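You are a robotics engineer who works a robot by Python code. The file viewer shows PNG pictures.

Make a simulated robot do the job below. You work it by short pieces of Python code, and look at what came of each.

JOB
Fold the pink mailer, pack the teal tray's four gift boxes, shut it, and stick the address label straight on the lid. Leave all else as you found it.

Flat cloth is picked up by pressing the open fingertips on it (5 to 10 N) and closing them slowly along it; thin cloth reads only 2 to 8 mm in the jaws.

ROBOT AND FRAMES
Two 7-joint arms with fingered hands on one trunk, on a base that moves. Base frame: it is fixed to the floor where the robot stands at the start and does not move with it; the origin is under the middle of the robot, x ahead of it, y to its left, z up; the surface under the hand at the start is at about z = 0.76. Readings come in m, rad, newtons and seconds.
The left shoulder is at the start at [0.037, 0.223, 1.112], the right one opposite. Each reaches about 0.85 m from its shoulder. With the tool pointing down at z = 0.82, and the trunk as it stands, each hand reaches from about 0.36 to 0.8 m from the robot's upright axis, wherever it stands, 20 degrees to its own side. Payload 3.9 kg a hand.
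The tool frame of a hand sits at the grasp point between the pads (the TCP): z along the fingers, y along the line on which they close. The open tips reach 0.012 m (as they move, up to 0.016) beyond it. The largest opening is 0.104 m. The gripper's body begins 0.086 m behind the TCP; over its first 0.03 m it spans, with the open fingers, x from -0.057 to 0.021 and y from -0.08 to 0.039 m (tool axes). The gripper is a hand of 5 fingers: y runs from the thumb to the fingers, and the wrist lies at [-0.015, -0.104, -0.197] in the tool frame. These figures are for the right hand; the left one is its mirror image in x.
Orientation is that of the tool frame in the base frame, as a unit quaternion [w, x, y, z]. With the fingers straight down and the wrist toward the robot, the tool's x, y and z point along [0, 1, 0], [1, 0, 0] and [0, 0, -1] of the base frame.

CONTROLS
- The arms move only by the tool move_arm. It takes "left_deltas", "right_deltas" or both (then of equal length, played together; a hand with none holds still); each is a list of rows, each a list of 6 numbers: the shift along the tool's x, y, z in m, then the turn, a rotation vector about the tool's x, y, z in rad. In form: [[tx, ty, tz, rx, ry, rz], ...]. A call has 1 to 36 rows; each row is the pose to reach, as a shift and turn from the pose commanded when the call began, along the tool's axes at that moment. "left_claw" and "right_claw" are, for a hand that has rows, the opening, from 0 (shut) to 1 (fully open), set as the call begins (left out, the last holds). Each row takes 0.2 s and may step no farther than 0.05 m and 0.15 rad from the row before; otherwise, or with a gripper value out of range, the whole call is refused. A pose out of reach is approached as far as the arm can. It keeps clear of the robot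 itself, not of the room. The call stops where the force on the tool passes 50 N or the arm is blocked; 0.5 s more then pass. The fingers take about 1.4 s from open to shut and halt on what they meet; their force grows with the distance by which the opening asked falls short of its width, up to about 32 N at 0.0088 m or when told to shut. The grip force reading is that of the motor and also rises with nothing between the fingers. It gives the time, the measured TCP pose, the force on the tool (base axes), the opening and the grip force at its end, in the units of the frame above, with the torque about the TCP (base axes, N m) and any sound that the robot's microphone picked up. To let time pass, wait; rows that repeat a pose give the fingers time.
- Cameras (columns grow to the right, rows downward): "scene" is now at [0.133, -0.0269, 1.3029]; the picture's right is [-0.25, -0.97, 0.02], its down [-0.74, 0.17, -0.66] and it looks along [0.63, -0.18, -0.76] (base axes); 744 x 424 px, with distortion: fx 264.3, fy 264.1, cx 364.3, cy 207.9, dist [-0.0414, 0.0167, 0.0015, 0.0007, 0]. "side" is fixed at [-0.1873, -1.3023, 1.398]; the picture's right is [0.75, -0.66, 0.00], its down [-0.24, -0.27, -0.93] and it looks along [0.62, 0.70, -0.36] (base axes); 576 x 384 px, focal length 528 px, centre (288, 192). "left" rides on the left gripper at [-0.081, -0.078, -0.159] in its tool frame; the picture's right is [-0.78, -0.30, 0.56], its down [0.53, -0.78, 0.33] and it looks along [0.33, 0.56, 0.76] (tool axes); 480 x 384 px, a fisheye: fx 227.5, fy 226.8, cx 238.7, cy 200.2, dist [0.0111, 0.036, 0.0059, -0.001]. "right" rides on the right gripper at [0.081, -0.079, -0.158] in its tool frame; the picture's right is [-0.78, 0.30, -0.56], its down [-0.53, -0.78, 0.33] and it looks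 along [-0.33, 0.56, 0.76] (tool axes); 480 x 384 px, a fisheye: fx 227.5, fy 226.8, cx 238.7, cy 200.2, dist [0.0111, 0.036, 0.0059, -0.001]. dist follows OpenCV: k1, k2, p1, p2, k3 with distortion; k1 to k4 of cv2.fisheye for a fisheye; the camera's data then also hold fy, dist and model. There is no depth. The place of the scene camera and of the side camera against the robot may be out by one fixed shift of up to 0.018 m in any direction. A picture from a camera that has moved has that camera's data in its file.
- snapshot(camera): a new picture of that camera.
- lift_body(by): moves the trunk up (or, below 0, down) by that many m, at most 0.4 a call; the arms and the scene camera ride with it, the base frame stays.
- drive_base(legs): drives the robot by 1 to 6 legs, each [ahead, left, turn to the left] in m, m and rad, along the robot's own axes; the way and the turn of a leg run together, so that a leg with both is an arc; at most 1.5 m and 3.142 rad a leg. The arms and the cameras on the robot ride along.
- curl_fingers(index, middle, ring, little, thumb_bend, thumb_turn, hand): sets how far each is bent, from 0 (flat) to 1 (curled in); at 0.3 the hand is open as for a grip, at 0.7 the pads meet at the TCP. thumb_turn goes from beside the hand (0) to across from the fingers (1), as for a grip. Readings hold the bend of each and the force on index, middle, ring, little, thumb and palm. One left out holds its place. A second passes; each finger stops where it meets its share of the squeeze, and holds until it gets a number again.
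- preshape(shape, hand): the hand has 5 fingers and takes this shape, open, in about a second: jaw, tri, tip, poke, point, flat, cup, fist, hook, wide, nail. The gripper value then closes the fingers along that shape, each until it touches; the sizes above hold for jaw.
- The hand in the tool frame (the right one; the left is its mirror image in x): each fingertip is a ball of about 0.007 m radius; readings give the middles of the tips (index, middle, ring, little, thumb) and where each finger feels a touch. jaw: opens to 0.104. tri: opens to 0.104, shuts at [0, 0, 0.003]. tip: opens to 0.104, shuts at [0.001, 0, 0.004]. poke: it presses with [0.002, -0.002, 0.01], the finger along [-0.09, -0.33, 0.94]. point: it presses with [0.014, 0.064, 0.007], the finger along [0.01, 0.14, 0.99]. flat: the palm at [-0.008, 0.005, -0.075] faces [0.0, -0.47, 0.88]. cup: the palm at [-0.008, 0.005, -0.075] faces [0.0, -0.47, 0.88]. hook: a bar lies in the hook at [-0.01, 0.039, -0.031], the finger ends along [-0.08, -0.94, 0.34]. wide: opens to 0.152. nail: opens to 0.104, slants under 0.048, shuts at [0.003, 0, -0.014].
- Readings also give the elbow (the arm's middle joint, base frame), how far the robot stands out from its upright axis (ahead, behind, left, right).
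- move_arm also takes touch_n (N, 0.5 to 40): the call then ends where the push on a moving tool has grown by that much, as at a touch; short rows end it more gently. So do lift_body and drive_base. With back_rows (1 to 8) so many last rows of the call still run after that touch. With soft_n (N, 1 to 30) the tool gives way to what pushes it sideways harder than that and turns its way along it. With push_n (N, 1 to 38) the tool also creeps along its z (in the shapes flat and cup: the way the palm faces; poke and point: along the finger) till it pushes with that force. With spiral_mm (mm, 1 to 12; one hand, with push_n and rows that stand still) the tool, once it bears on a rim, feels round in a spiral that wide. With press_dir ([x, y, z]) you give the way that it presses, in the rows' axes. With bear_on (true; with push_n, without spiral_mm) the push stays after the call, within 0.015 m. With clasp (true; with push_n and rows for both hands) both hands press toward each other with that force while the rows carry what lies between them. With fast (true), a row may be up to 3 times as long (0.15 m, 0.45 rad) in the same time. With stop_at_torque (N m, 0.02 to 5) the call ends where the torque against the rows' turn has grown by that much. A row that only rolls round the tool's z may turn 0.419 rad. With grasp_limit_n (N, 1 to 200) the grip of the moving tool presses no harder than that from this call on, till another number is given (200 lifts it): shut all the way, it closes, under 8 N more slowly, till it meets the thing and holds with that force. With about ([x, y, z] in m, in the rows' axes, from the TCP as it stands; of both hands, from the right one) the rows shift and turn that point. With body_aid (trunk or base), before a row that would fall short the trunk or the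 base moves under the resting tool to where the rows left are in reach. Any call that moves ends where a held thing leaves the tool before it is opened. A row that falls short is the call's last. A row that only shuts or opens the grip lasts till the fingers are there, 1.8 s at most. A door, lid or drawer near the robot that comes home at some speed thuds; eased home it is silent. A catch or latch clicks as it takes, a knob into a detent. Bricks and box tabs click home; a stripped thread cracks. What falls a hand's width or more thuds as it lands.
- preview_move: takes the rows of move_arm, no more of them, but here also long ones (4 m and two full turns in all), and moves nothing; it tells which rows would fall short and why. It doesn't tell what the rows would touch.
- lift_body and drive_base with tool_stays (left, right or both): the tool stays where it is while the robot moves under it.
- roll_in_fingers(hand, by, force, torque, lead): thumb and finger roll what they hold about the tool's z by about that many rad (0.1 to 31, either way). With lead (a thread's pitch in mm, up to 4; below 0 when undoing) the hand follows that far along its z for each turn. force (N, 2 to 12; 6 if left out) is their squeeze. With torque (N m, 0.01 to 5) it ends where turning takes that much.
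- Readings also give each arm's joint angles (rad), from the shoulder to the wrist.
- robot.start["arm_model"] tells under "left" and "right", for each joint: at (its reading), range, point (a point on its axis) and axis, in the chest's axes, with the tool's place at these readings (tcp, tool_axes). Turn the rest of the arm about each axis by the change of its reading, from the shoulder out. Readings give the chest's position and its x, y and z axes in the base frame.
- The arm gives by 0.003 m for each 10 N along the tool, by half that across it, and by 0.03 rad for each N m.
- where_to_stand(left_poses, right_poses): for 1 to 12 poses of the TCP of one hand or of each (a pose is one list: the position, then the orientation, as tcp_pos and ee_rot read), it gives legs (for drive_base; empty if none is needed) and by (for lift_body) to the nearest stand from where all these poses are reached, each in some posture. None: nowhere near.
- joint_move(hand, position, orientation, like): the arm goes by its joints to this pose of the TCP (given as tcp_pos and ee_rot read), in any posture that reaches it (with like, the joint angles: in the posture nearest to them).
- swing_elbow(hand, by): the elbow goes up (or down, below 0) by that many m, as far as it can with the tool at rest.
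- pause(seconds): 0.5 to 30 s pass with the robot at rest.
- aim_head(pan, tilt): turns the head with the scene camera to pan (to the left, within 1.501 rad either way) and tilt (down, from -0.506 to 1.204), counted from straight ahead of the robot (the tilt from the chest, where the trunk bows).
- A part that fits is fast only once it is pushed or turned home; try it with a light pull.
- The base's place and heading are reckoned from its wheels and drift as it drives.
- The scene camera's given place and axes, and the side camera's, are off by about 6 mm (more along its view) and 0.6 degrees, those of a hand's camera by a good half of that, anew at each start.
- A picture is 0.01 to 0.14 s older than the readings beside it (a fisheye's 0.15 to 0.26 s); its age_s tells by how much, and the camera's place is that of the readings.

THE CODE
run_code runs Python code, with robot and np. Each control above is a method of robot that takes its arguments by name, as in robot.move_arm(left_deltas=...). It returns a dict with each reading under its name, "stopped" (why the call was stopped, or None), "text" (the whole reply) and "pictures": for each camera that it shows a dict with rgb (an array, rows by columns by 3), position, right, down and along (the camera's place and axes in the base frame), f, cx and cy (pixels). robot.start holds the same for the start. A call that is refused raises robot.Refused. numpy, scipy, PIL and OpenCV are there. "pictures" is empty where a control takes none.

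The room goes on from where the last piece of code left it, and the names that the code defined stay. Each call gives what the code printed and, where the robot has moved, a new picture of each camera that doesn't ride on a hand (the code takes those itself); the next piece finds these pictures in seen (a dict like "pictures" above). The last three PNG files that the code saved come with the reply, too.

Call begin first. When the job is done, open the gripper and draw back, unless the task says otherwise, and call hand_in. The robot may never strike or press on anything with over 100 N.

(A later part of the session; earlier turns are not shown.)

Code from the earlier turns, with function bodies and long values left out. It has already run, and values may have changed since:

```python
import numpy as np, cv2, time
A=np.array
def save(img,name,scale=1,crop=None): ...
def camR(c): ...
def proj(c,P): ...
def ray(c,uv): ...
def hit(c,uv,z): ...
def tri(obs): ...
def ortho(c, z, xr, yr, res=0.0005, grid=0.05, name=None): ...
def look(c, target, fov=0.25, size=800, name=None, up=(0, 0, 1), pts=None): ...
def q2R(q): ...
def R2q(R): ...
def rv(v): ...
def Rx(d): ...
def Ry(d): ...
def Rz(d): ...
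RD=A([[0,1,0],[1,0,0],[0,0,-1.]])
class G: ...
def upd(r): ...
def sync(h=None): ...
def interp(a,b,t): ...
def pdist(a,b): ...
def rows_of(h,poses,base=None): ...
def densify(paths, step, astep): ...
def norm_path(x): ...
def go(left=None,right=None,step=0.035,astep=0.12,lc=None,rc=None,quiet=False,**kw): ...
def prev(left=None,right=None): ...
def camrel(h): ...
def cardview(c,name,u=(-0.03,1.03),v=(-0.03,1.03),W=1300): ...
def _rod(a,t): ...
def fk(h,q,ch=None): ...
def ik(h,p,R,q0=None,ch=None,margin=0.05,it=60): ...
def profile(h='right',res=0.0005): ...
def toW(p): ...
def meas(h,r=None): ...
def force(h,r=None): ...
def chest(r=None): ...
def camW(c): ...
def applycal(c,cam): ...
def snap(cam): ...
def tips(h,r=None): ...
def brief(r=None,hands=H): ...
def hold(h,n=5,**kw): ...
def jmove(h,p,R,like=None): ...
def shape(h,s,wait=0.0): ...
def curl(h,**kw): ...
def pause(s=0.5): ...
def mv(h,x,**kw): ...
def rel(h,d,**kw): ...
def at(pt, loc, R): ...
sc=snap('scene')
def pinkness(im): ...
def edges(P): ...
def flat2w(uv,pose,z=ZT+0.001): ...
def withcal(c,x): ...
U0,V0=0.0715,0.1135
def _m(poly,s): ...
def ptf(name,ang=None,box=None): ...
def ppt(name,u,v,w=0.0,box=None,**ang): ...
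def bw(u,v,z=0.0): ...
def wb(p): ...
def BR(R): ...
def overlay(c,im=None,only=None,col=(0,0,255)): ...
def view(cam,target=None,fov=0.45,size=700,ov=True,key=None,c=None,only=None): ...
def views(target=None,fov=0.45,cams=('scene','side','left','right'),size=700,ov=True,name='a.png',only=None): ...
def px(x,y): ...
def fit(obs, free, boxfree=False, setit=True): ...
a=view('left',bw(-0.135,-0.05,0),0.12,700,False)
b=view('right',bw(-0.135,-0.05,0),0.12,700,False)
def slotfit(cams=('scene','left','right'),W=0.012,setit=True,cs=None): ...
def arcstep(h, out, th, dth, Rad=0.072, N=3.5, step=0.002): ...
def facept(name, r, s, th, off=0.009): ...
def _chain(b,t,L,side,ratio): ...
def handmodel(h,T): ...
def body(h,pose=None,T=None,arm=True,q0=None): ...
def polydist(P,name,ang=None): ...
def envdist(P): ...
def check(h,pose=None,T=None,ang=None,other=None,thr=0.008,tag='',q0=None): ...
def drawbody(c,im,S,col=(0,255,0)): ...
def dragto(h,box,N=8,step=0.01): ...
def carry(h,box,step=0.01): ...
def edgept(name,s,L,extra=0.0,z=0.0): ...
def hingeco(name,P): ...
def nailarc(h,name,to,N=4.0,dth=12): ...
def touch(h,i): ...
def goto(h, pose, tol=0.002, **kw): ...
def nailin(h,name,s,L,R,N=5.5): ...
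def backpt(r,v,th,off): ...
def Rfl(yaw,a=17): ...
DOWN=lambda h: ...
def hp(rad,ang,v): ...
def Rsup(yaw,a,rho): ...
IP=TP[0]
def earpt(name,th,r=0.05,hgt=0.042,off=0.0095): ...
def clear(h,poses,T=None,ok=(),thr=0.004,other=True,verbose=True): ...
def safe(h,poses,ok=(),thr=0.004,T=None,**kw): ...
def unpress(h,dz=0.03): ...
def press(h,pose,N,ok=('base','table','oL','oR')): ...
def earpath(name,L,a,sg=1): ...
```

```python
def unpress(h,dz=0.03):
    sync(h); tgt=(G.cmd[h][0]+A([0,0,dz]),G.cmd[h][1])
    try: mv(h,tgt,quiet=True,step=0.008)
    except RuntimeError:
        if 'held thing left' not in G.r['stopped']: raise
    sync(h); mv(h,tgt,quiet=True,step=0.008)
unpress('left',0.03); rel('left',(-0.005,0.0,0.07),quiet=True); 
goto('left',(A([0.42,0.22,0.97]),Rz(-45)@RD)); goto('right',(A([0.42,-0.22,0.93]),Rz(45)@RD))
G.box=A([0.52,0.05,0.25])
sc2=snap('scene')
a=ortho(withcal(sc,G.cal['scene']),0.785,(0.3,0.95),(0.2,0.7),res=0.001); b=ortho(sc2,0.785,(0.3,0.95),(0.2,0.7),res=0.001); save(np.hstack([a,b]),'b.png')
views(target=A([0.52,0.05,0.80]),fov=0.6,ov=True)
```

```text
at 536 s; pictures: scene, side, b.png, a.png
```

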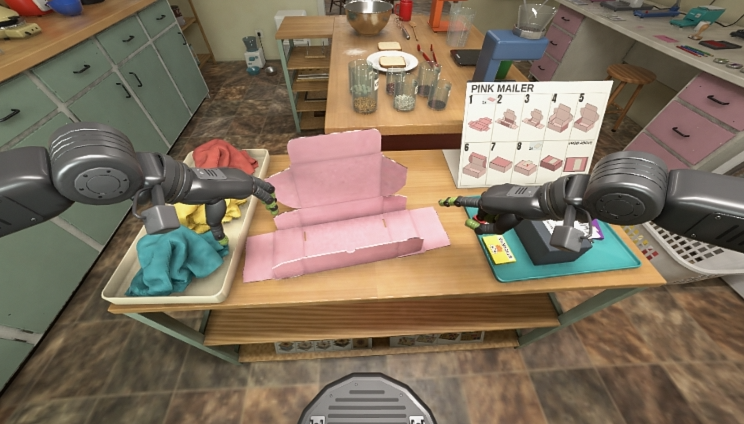

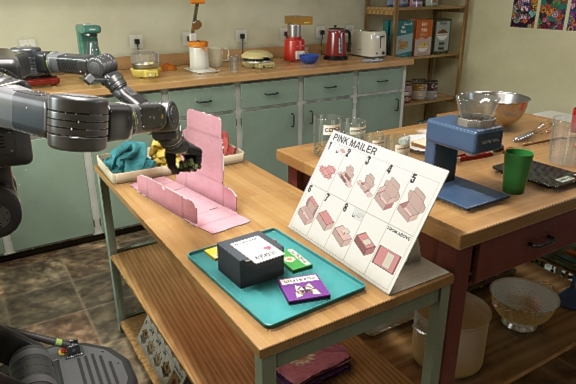

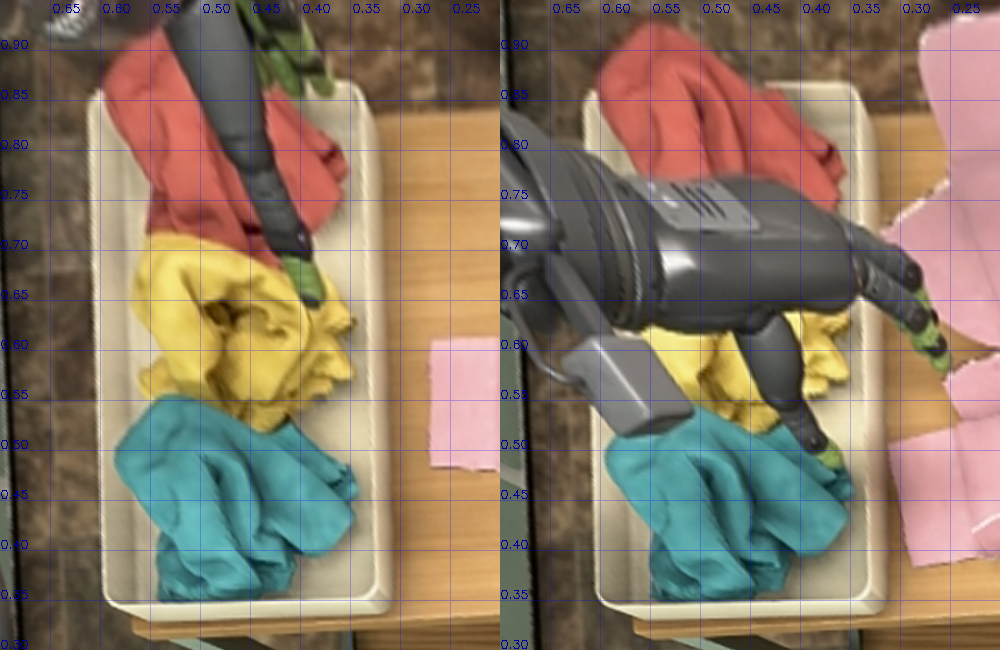

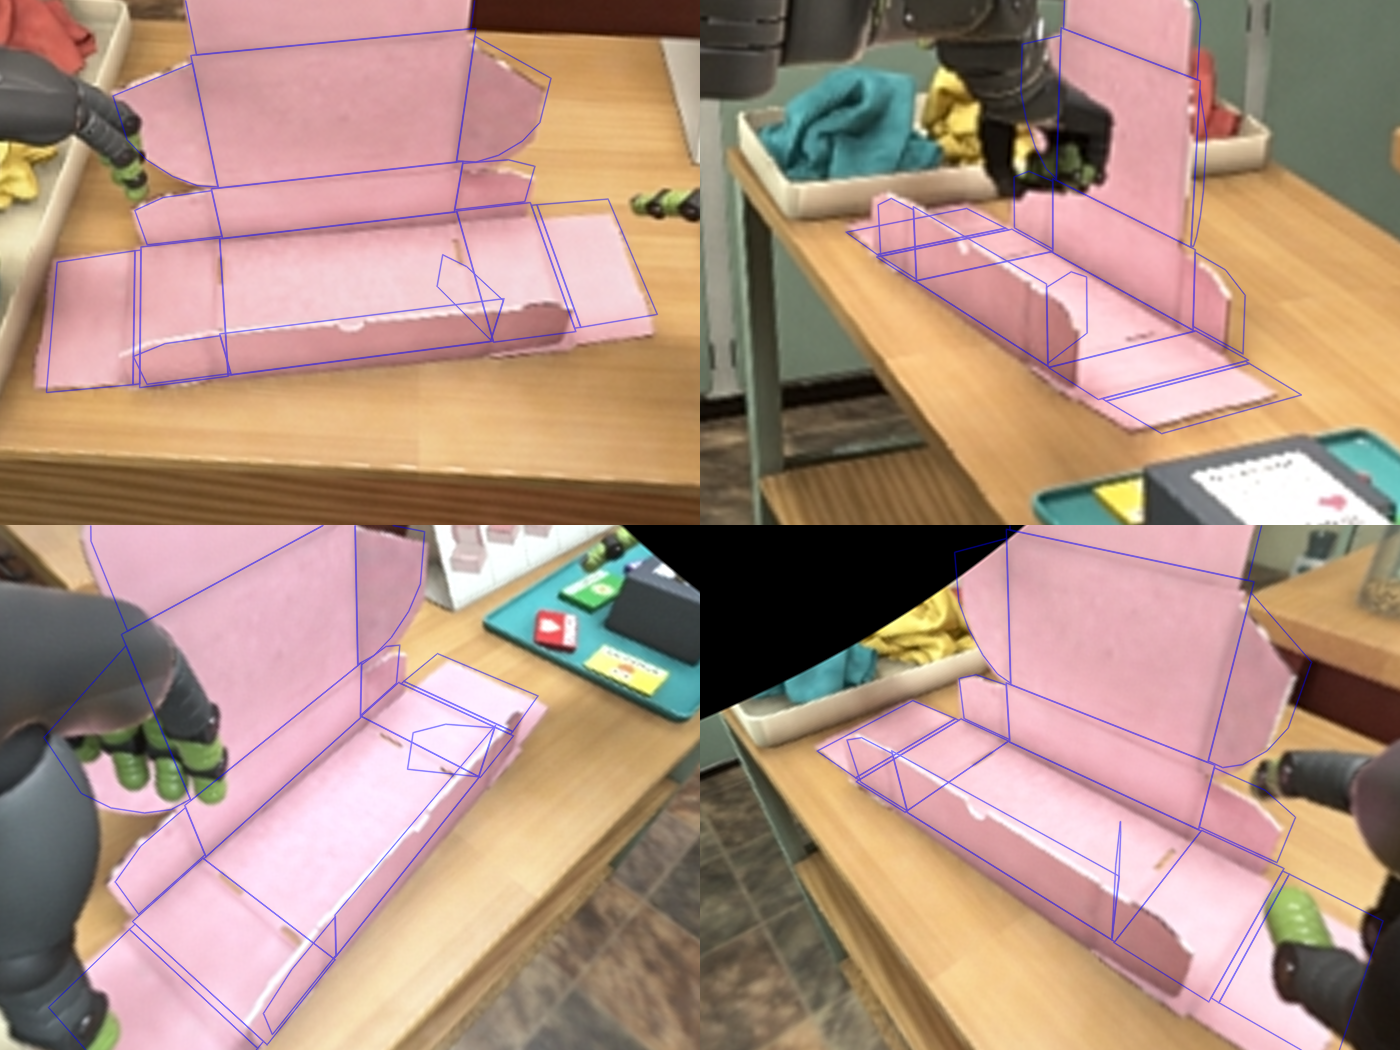

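```python
G.ang.update(eFR=10,F=90)
fit([('base',0.0378,-0.108,457,248),('iR',-0.066,-0.2625,653,334),('iR',0.066,-0.2625,613,216),('iL',-0.066,0.2625,36,386),('F',-0.133,0,351,330),('F',-0.133,0,977,818),('base',0.0378,-0.108,391,741),('base',0.0378,-0.108,1165,858),('base',0.0378,0.108,230,884),('eFR',-0.124,-0.18,571,315),('eFR',-0.124,-0.18,1193,955),('eFL',-0.124,0.18,120,355),('eBR',0.126,-0.18,528,176),('eBR',0.126,-0.18,1283,827),('iR',-0.066,-0.2625,547,709)],['F','eFR','B'],boxfree=True)
rel('right',(-0.03,-0.02,0),quiet=True)
shape('right','jaw'); hold('right',5,right_claw=0.42)
def regrip(box,v=0.0,N=12):
    pw=ppt('F',-U0-0.045,v); Rr=BR(Rz(9)@RD)
    safe('right',(pw+A([0,0,0.07]),Rr)); mv('right',(pw,Rr),quiet=True,step=0.015)
    r=hold('right',8,right_claw=0,grasp_limit_n=N)
    carry('right',box,step=0.008)
    hold('right',5,right_claw=0.42)
    rel('right',(0,0,0.07),quiet=True)
regrip((0.505,0.015,0.0))
safe('right',(A([0.42,-0.2,0.93]),Rz(45)@RD))
slotfit(W=0.016)
views(target=bw(0,0,0.04),fov=0.6,ov=True)
```

```text
fit {'F': np.float64(89.2), 'eFR': np.float64(3.0), 'B': np.float64(87.6)} [0.5117 0.0551 0.2033] res [-1.4  2.8  0.2  0.2 -3.1 -1.6 -1.7  1.5  0.3  0.4 -2.6 -5.3 -0.7 -1.2  0.2 -3.   2.7 -3.6  3.4 -1.9 -2.4 -0.9 -0.5  0.5  6.3  1.1  1.3 -2.8  2.7 -1.9]
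t=551.0 stopped=None
 right p=[0.4338 0.0153 0.8077] F=[-0.3 -0.6  0.3] w=0.0000 ff=[8.3, 0.9, 3.1, 0.0, 12.3, 0.0]
  right_touch: [[0.0053, -0.0009, 0.0036], [-0.0099, -0.0025, 0.0025], [-0.0282, -0.0057, 0.0007], -, [-0.001, -0.0047, 0.0026]]
slotfit n=6 box=[0.5007 0.0183] yaw=3.9 res=[1.6 2.1 4.4 1.7 2.8 3.2]
at 556 s; pictures: scene, side, a.png
```

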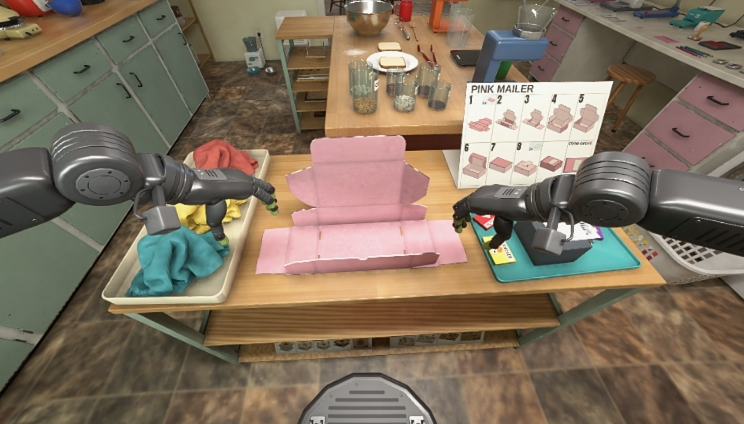

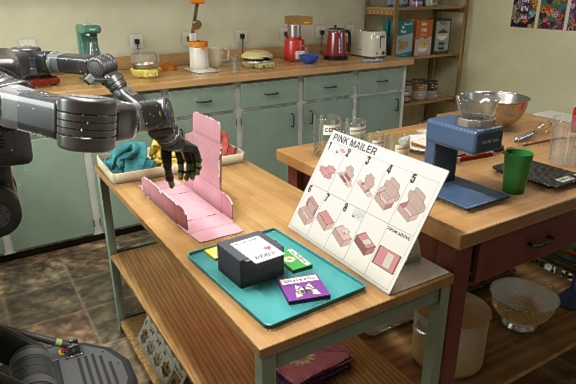

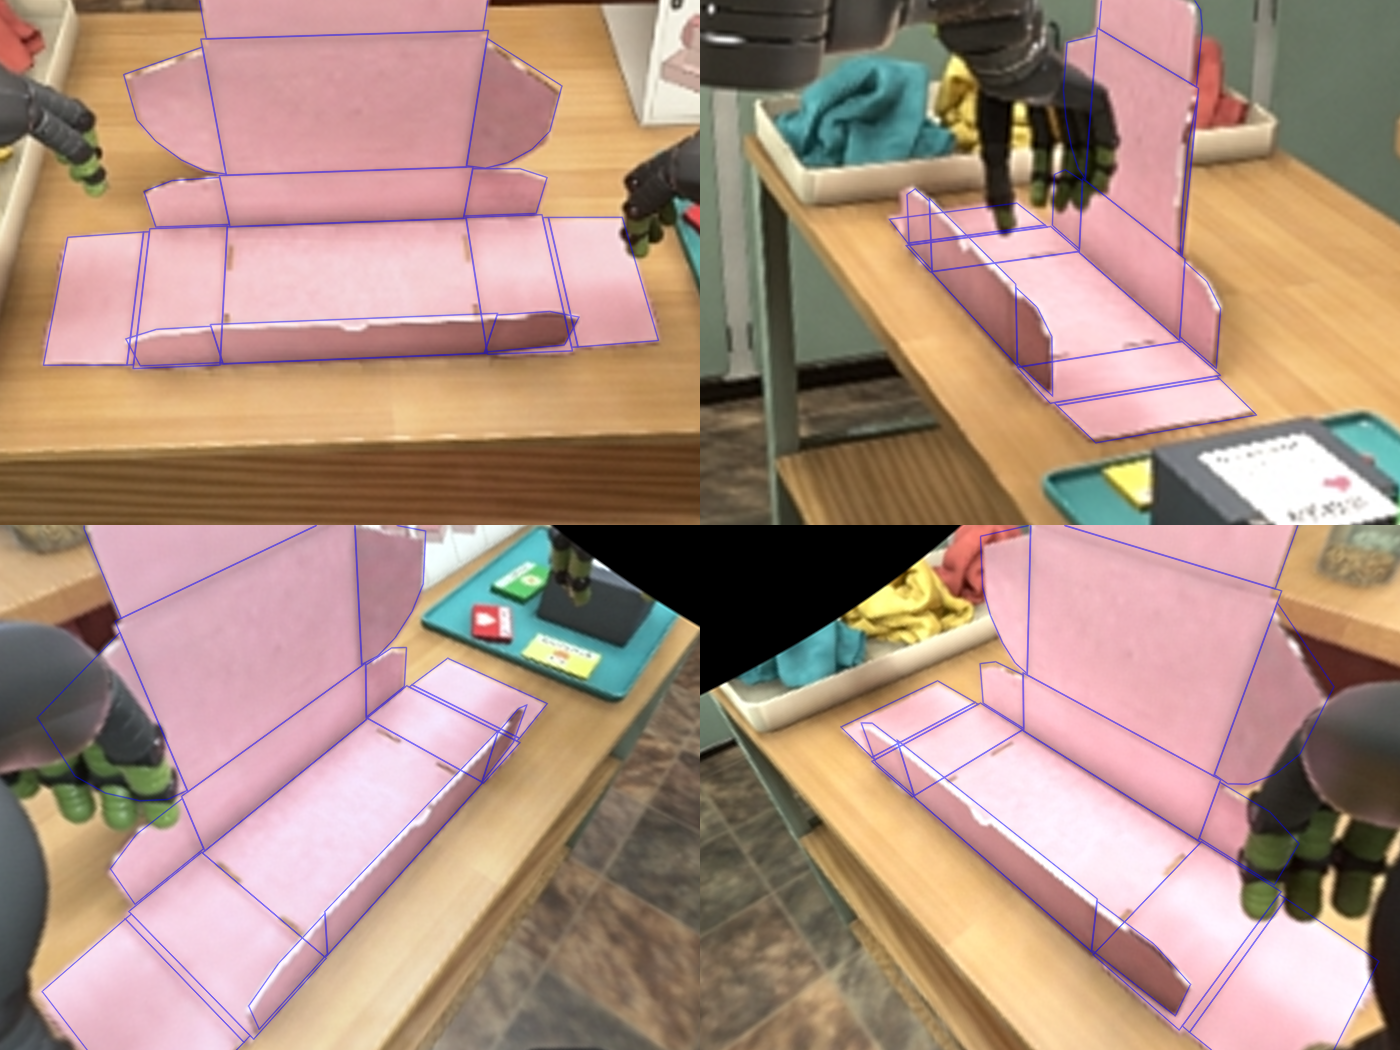

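```python
safe('right',(A([0.38,-0.27,0.90]),Rz(45)@RD))
shape('right','point'); curl('right',index=0.0); pause(0.7); TP=A(G.r['right_fingertips']); IP=TP[0]; print(TP)
PS=(bw(-0.008,0.04,0.0135),BR(Rz(-78)@RD))
safe('left',(PS[0]+A([0,0,0.10]),PS[1]))
press('left',PS,18)
slotfit()
def earpt(name,th,r=0.058,hgt=0.018,off=0.0095):
    s=-(U0+hgt) if name[1]=='F' else U0+hgt
    return facept(name,r,s,th,off)
def guarded(h,poses,lim=3.5,tags=None,**kw):
    kw.setdefault('step',0.005); kw.setdefault('astep',0.05)
    for i,P in enumerate(poses):
        r=mv(h,P,quiet=True,**kw); ff=r[h+'_finger forces']; print(tags[i] if tags else i,ff,np.round(force(h),1),[t for t in (r.get(h+'_touch') or []) if t is not None])
        if max(ff)>lim or np.linalg.norm(force(h))>lim+2.5: print('LIMIT'); return False
    return True
safe('right',[at(earpt('eFR',-14)+A([0,0,0.04]),IP,Rfl(40,0)),at(earpt('eFR',-14),IP,Rfl(40,0))])
L=[(2,40),(8,40),(14,42),(20,44),(27,46),(35,48),(45,52)]
ok=guarded('right',earpath('eFR',L,0),tags=L)
G.ang['eFR']=40
views(target=bw(-0.05,-0.13,0.03),fov=0.25,ov=True)
```

```text
[[ 0.0112  0.087  -0.0145]
 [-0.0095 -0.0066 -0.0579]
 [-0.0252 -0.0101 -0.0616]
 [-0.0368 -0.0105 -0.0656]
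 [ 0.0174  0.0311 -0.0261]]
t=569.8 stopped=None
 left p=[0.4881 0.0572 0.7746] F=[-2.9  3.1 18.5] w=0.0835 ff=[0.1, 12.0, 0.0, 0.1, 7.2, 0.0]
  left_mean force: [-1.35, 1.77, 15.57] | left_still pressing with: 18 | left_touch: [-, [0.0079, 0.048, 0.0126], -, -, [-0.0025, -0.0559, 0.0106]] | right_mean force: [-0.04, -0.05, 0.17]
slotfit n=6 box=[0.5001 0.0174] yaw=4.9 res=[2.3 2.1 3.9 1.6 1.7 2. ]
(2, 40) [0.4, 0.0, 0.0, 0.0, 0.0, 0.0] [-0.6 -1.5  0.4] [[0.0072, 0.1029, -0.0217]]
(8, 40) [0.8, 0.0, 0.0, 0.0, 0.0, 0.0] [-0.7  0.1 -0.1] [[0.0104, 0.1048, -0.0251]]
(14, 42) [1.2, 0.0, 0.1, 0.0, 0.0, 0.0] [-1.9 -0.1 -1.1] [[0.0135, 0.1068, -0.0263]]
(20, 44) [0.9, 0.0, 0.1, 0.0, 0.1, 0.0] [0.2 0.1 0.7] [[0.0042, 0.1029, -0.0212]]
(27, 46) [1.0, 0.0, 0.1, 0.0, 0.0, 0.1] [-0.5 -0.   0.1] [[0.0025, 0.1042, -0.0229]]
(35, 48) [0.8, 0.0, 0.1, 0.0, 0.0, 0.0] [-0.2 -0.2  0.1] [[0.0039, 0.1053, -0.0238]]
(45, 52) [1.4, 0.1, 0.0, 0.0, 0.0, 0.1] [-0.6 -1.5 -0.1] [[0.0129, 0.1032, -0.0216]]
at 580 s; pictures: scene, side, a.png
```

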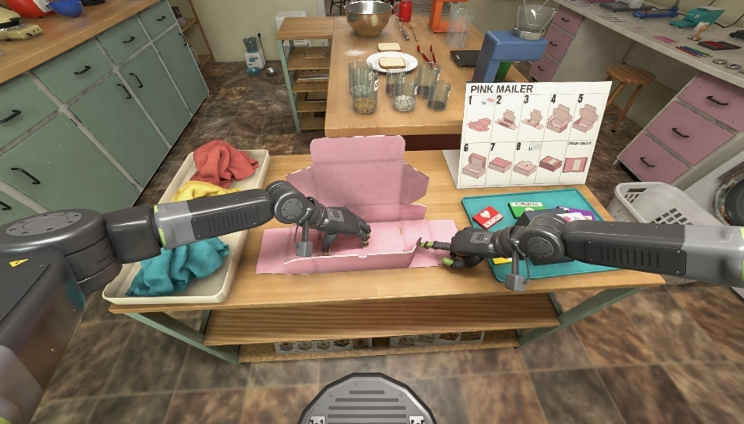

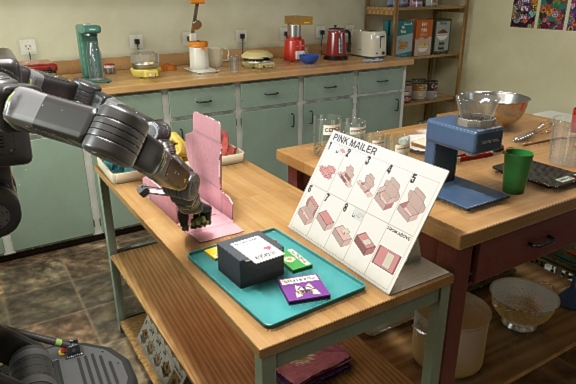

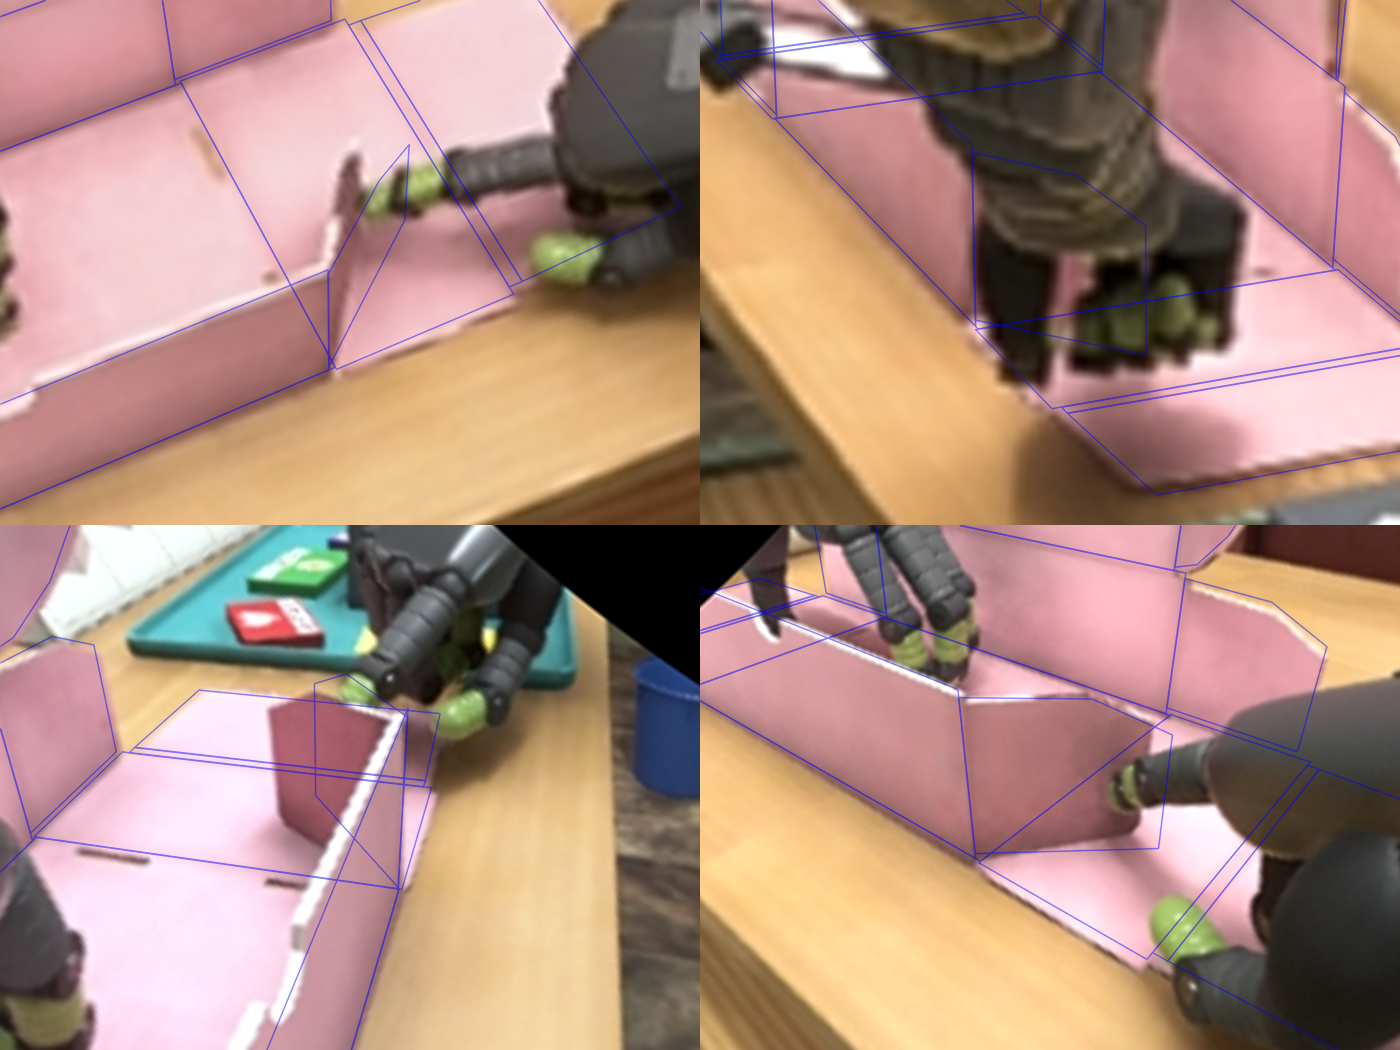

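```python
IP=A([0.0122,0.0977,-0.026]); TP[0]=IP; print(G.r['right_fingertips'][0])
def earpath(name,L,a,sg=1,hgt=0.024,r=0.056): return [at(earpt(name,th,r=r,hgt=hgt),IP*A([sg,1,1]),Rfl(sg*yaw,a)) for th,yaw in L]
L=[(65,57),(78,62),(90,66),(102,70),(113,75),(123,78)]
ok=guarded('right',earpath('eFR',L,0),tags=L)
G.ang['eFR']=122
views(target=bw(-0.05,-0.1,0.03),fov=0.25,ov=True)
```

```text
[0.0088, 0.0948, -0.0246]
(65, 57) [0.9, 0.0, 0.1, 0.0, 0.0, 0.0] [ 0.7 -0.9 -0.4] [[0.0128, 0.1037, -0.0237]]
(78, 62) [0.6, 0.0, 0.1, 0.0, 0.0, 0.0] [ 0.3 -0.5  0.2] [[0.0164, 0.101, -0.0208]]
(90, 66) [0.6, 0.1, 0.1, 0.1, 0.0, 0.0] [-0.2 -0.9 -0.1] [[0.0141, 0.1058, -0.026]]
(102, 70) [0.6, 0.1, 0.0, 0.0, 0.0, 0.0] [0.5 0.1 0. ] [[0.0125, 0.1023, -0.0208]]
(113, 75) [0.6, 0.1, 0.0, 0.0, 0.1, 0.0] [ 0.1 -0.1 -0.3] [[0.013, 0.1031, -0.022]]
(123, 78) [0.6, 0.1, 0.1, 0.0, 0.0, 0.0] [0.5 0.3 1.2] [[0.0156, 0.1032, -0.0236]]
at 589 s; pictures: scene, side, a.png
```

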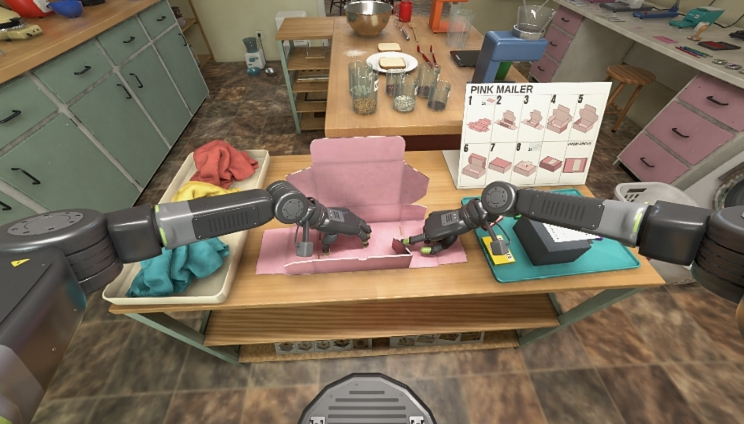

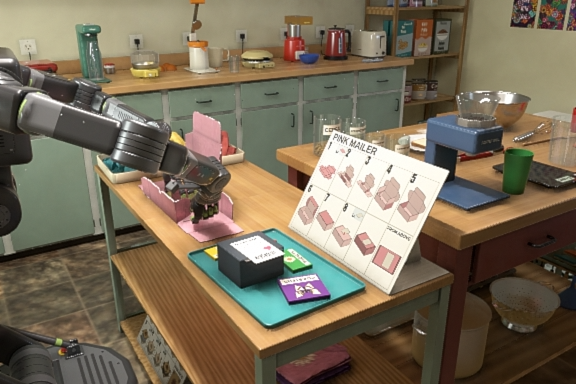

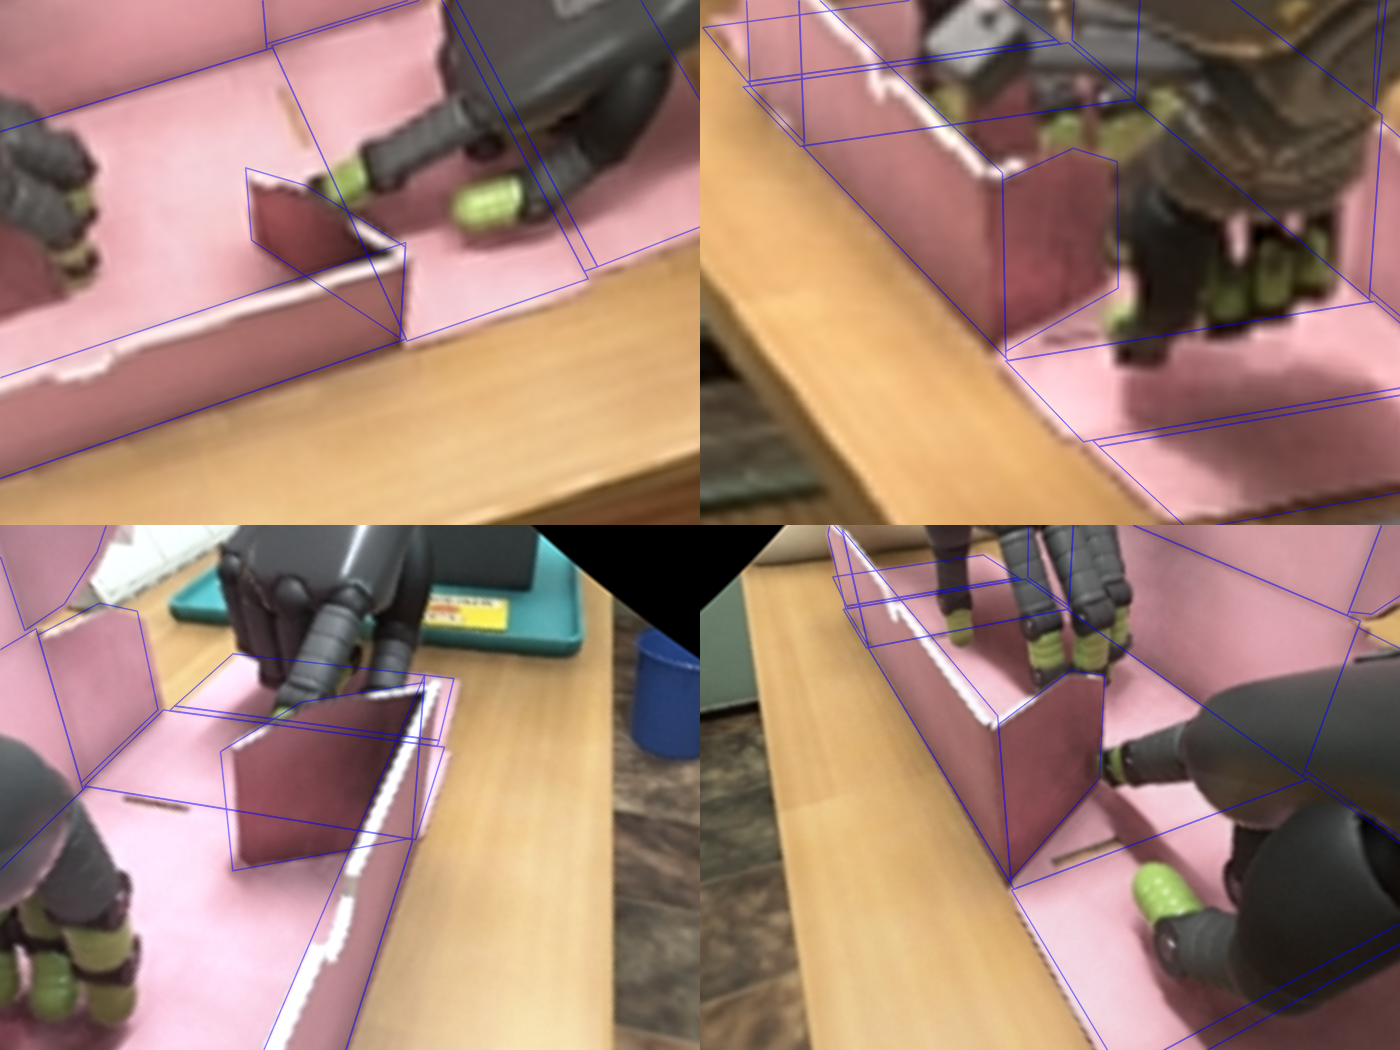

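```python
mv('right',earpath('eFR',[(108,74),(92,68),(75,62),(62,60)],0),step=0.008,quiet=True)
G.ang['eFR']=82
safe('right',[at(bw(0.0,-0.20,0.06),IP,Rfl(70,0)),at(bw(0.10,-0.205,0.05),IP,Rfl(92,5)),at(earpt('eBR',-12,r=0.058,hgt=0.022),IP,Rfl(96,3))])
slotfit()
views(target=bw(0,-0.1,0.03),fov=0.3,ov=True)
```

```text
clear right reach-ik -51, table-thumb3 11, eBR-index3 14
Traceback (most recent call last):
  File "code80", line 4, in <module>
    safe('right',[at(bw(0.0,-0.20,0.06),IP,Rfl(70,0)),at(bw(0.10,-0.205,0.05),IP,Rfl(92,5)),at(earpt('eBR',-12,r=0.058,hgt=0.022),IP,Rfl(96,3))])
    ~~~~^^^^^^^^^^^^^^^^^^^^^^^^^^^^^^^^^^^^^^^^^^^^^^^^^^^^^^^^^^^^^^^^^^^^^^^^^^^^^^^^^^^^^^^^^^^^^^^^^^^^^^^^^^^^^^^^^^^^^^^^^^^^^^^^^^^^^^^^^
RuntimeError: path not clear
at 592 s; pictures: scene, side
```

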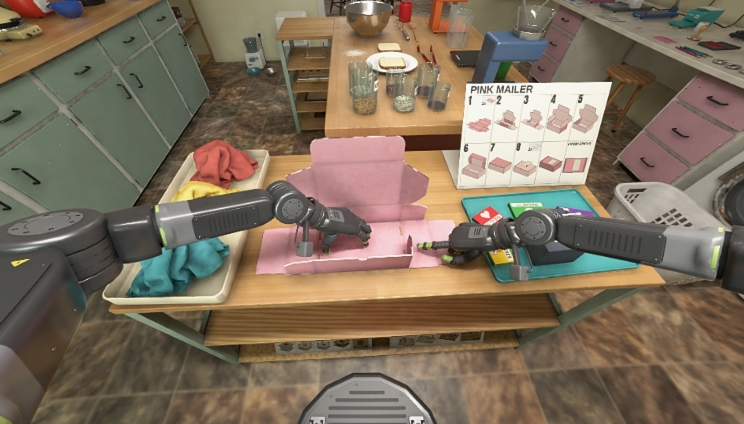

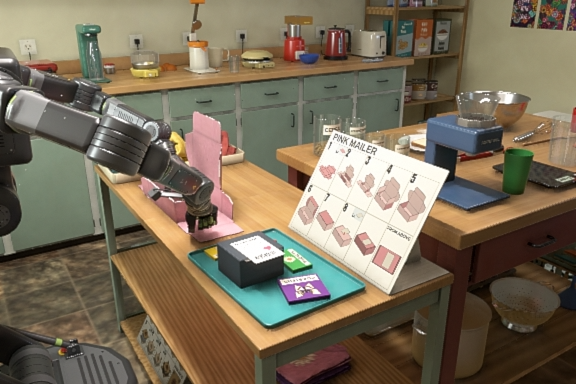

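```python
def restance(dx=0.0,dz=0.0):
    if dx: r=upd(robot.drive_base(legs=[[dx,0,0]],tool_stays='both')); assert not r['stopped'],r['stopped']
    if dz: r=upd(robot.lift_body(by=dz,tool_stays='both')); assert not r['stopped'],r['stopped']
    sync(); print('chest',chest()[0])
safe('right',at(bw(-0.01,-0.19,0.06),IP,Rfl(70,0)))
unpress('left',0.02)
restance(0.05,-0.03)
slotfit()
PS=(bw(-0.008,0.04,0.0135),BR(Rz(-78)@RD)); press('left',PS,18)
safe('right',[at(bw(0.04,-0.205,0.06),IP,Rfl(80,0)),at(bw(0.10,-0.205,0.05),IP,Rfl(88,3)),at(earpt('eBR',-12,r=0.058,hgt=0.022),IP,Rfl(92,1))])
slotfit()
views(target=bw(0,-0.1,0.03),fov=0.3,ov=True)
```

```text
!! left off by 0.0102 m 0.018 rad
chest [0.0605 0.0006 1.1483]
slotfit n=6 box=[0.5002 0.0179] yaw=3.9 res=[2.3 3.2 0.9 3.2 0.5 3.1]
t=602.1 stopped=None
 left p=[0.4895 0.0581 0.7734] F=[-3.1  3.8 18.8] w=0.0819 ff=[0.0, 12.6, 0.1, 0.0, 5.8, 0.0]
  left_mean force: [-1.24, 1.88, 15.37] | left_still pressing with: 18 | left_touch: [-, [0.0083, 0.0477, 0.0118], -, -, [-0.0024, -0.0565, 0.0096]] | right_mean force: [0.05, -0.05, 0.01]
slotfit n=6 box=[0.5026 0.0183] yaw=3.7 res=[2.7 4.2 0.7 4.  2.2 4.3]
at 605 s; pictures: scene, side, a.png
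```

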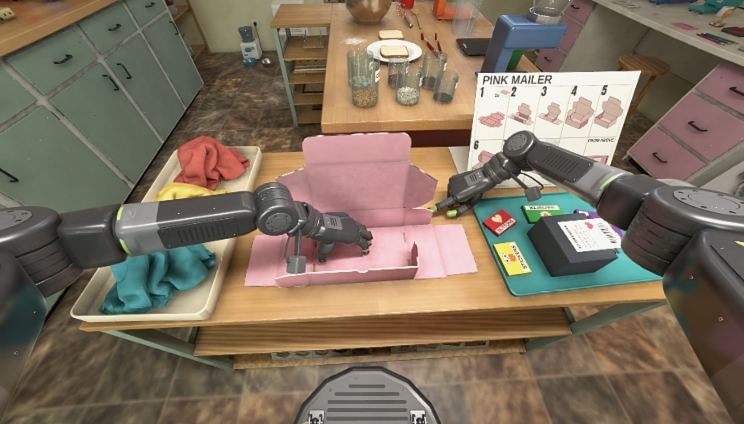

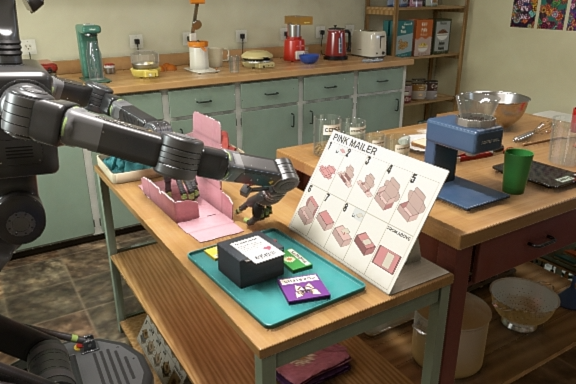

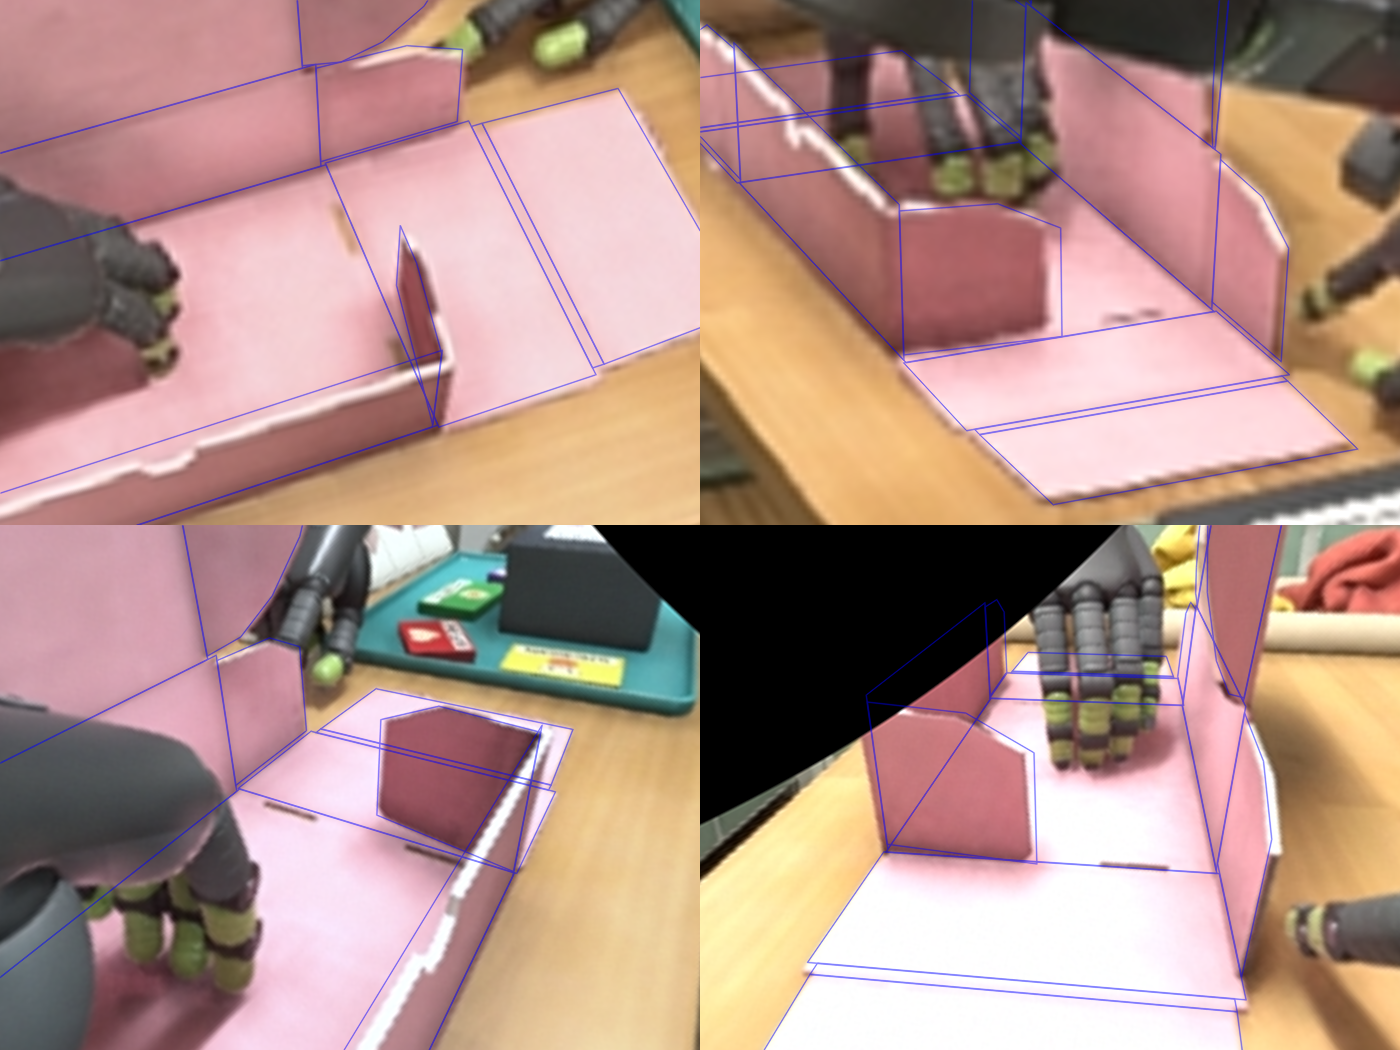

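```python
G.ang.update(F=86,eFR=81,B=87.5)
L=[(2,92),(8,92),(14,91),(22,90),(32,88),(45,86),(60,84),(75,82),(90,80),(102,78),(113,76),(123,74)]
for (th,yaw),P in list(zip(L,earpath('eBR',L,1,hgt=0.022)))[5::2]+[(L[-1],earpath('eBR',L,1,hgt=0.022)[-1])]: check('right',P,TP,ang={'eBR':th},tag=th,other=body('left'),thr=0.01)
ok=guarded('right',earpath('eBR',L[:6],1,hgt=0.022),tags=L[:6],lim=2.5)
if ok: ok=guarded('right',earpath('eBR',L[6:],1,hgt=0.024),tags=L[6:],lim=2.5)
G.ang['eBR']=122
views(target=bw(0.02,-0.1,0.03),fov=0.3,ov=True)
```

```text
45 right ik 0mm 0.00 [ 1.1  0.8 -1.4  1.3  2.  -1.1 -1.4]  eBR[index3 1,index2 5] other[index3-middle2 124]
75 right ik 0mm 0.00 [ 1.1  0.9 -1.4  1.5  1.9 -0.9 -1.2]  eBR[index3 1,index2 7] other[index3-middle2 99]
102 right ik 0mm 0.00 [ 1.2  0.9 -1.5  1.6  1.9 -0.8 -1. ]  eBR[index3 1,index2 8] other[index3-middle2 73]
123 right ik 0mm 0.00 [ 1.2  0.9 -1.6  1.7  1.8 -0.7 -0.9]  eBR[index3 1,index2 7] other[index3-middle2 54]
123 right ik 0mm 0.00 [ 1.2  0.9 -1.6  1.7  1.8 -0.7 -0.9]  eBR[index3 1,index2 7] other[index3-middle2 54]
(2, 92) [0.1, 0.0, 0.0, 0.0, 0.0, 0.0] [ 0.5  1.2 -0.1] []
(8, 92) [0.5, 0.0, 0.0, 0.0, 0.0, 0.0] [ 1.9  0.6 -0.1] [[0.0184, 0.0965, -0.0245]]
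(14, 91) [0.7, 0.0, 0.1, 0.0, 0.0, 0.1] [0.8 0.8 0.1] [[0.0167, 0.0948, -0.0225]]
(22, 90) [1.0, 0.0, 0.0, 0.0, 0.0, 0.0] [1.3 0.4 0.1] [[0.0138, 0.1005, -0.0245]]
(32, 88) [1.1, 0.0, 0.0, 0.1, 0.0, 0.0] [ 2.1  0.2 -0.2] [[0.012, 0.1062, -0.0259]]
(45, 86) [1.2, 0.1, 0.0, 0.0, 0.0, 0.0] [ 1.6 -0.8  0.2] [[0.0141, 0.1052, -0.0248]]
(60, 84) [1.0, 0.1, 0.1, 0.0, 0.0, 0.0] [ 0.8 -1.8 -0.7] [[0.019, 0.104, -0.0261]]
(75, 82) [0.6, 0.0, 0.0, 0.0, 0.0, 0.1] [0.  0.  0.7] [[0.0196, 0.1028, -0.0224]]
(90, 80) [0.6, 0.1, 0.1, 0.0, 0.0, 0.0] [-0.2 -0.6 -0.1] [[0.0142, 0.1023, -0.0201]]
(102, 78) [0.8, 0.0, 0.0, 0.0, 0.1, 0.0] [-0.9 -0.3 -1.2] [[0.0045, 0.1046, -0.0258]]
(113, 76) [0.7, 0.1, 0.0, 0.0, 0.0, 0.0] [-1.1 -0.1  0.9] [[0.0049, 0.1047, -0.025]]
(123, 74) [0.9, 0.0, 0.1, 0.0, 0.0, 0.1] [-1.2 -1.   0.6] [[0.0082, 0.1074, -0.0267]]
at 620 s; pictures: scene, side, a.png
```

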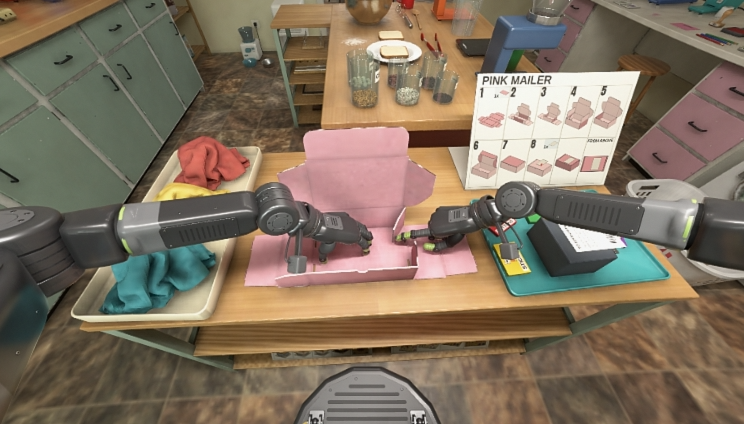

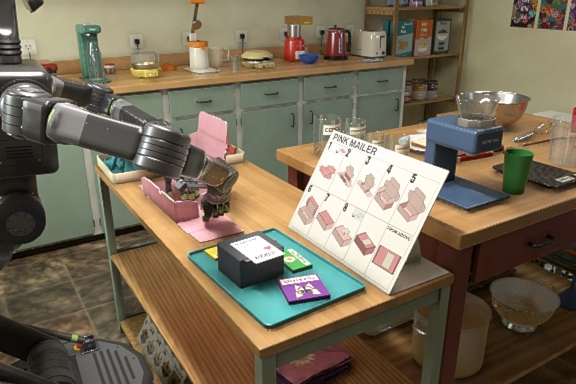

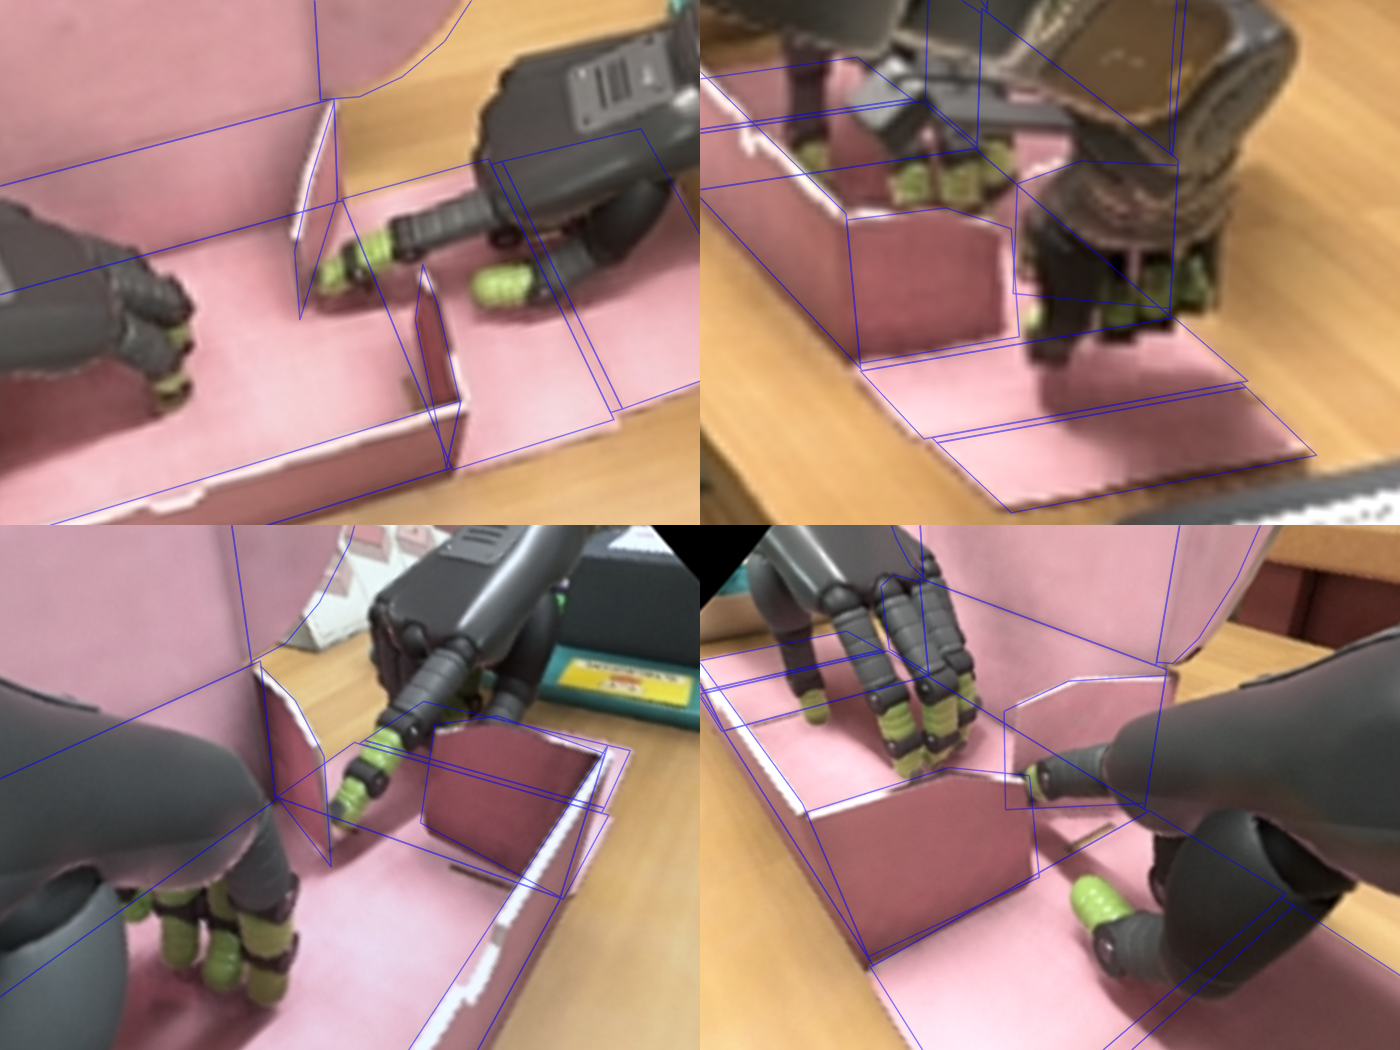

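```python
mv('right',earpath('eBR',[(108,76),(92,78),(75,80),(62,80)],1),step=0.008,quiet=True)
G.ang['eBR']=80
safe('right',[at(bw(0.0,-0.19,0.06),IP,Rfl(75,0)),(A([0.42,-0.25,0.90]),Rz(60)@RD)])
shape('right','jaw'); hold('right',4,right_claw=0.5); TRs=A(G.r['right_fingertips'])
unpress('left',0.03); safe('left',[(G.cmd['left'][0]+A([0,0,0.07]),G.cmd['left'][1]),(A([0.40,0.27,0.91]),Rz(-50)@RD)])
shape('left','point'); curl('left',index=0.0); pause(1.2); TPl=A(G.r['left_fingertips']); print(TPl)
slotfit()
PR=(bw(-0.012,-0.05,0.0135),BR(Rz(72)@RD)); check('right',PR,TRs,thr=0.02)
views(target=bw(0,0,0.04),fov=0.55,ov=True)
```

```text
!! left off by 0.0120 m 0.019 rad
[[-0.0127  0.0931 -0.0203]
 [ 0.0097 -0.0071 -0.057 ]
 [ 0.0249 -0.0105 -0.0623]
 [ 0.0379 -0.0098 -0.0668]
 [-0.0183  0.0311 -0.0254]]
slotfit n=5 box=[0.5012 0.0181] yaw=4.2 res=[1.5 3.  2.  0.3 0.6]
 right ik 0mm 0.00 [ 1.3  0.6 -1.6  1.8  1.4 -0.7 -0.2]  table[index3 1,thumb3 2,middle3 2,ring3 6] base[index3 -1,thumb3 0,middle3 0,ring3 4] eFR[thumb1 12,thumb2 15,thumb3 16]
at 638 s; pictures: scene, side, a.png
```

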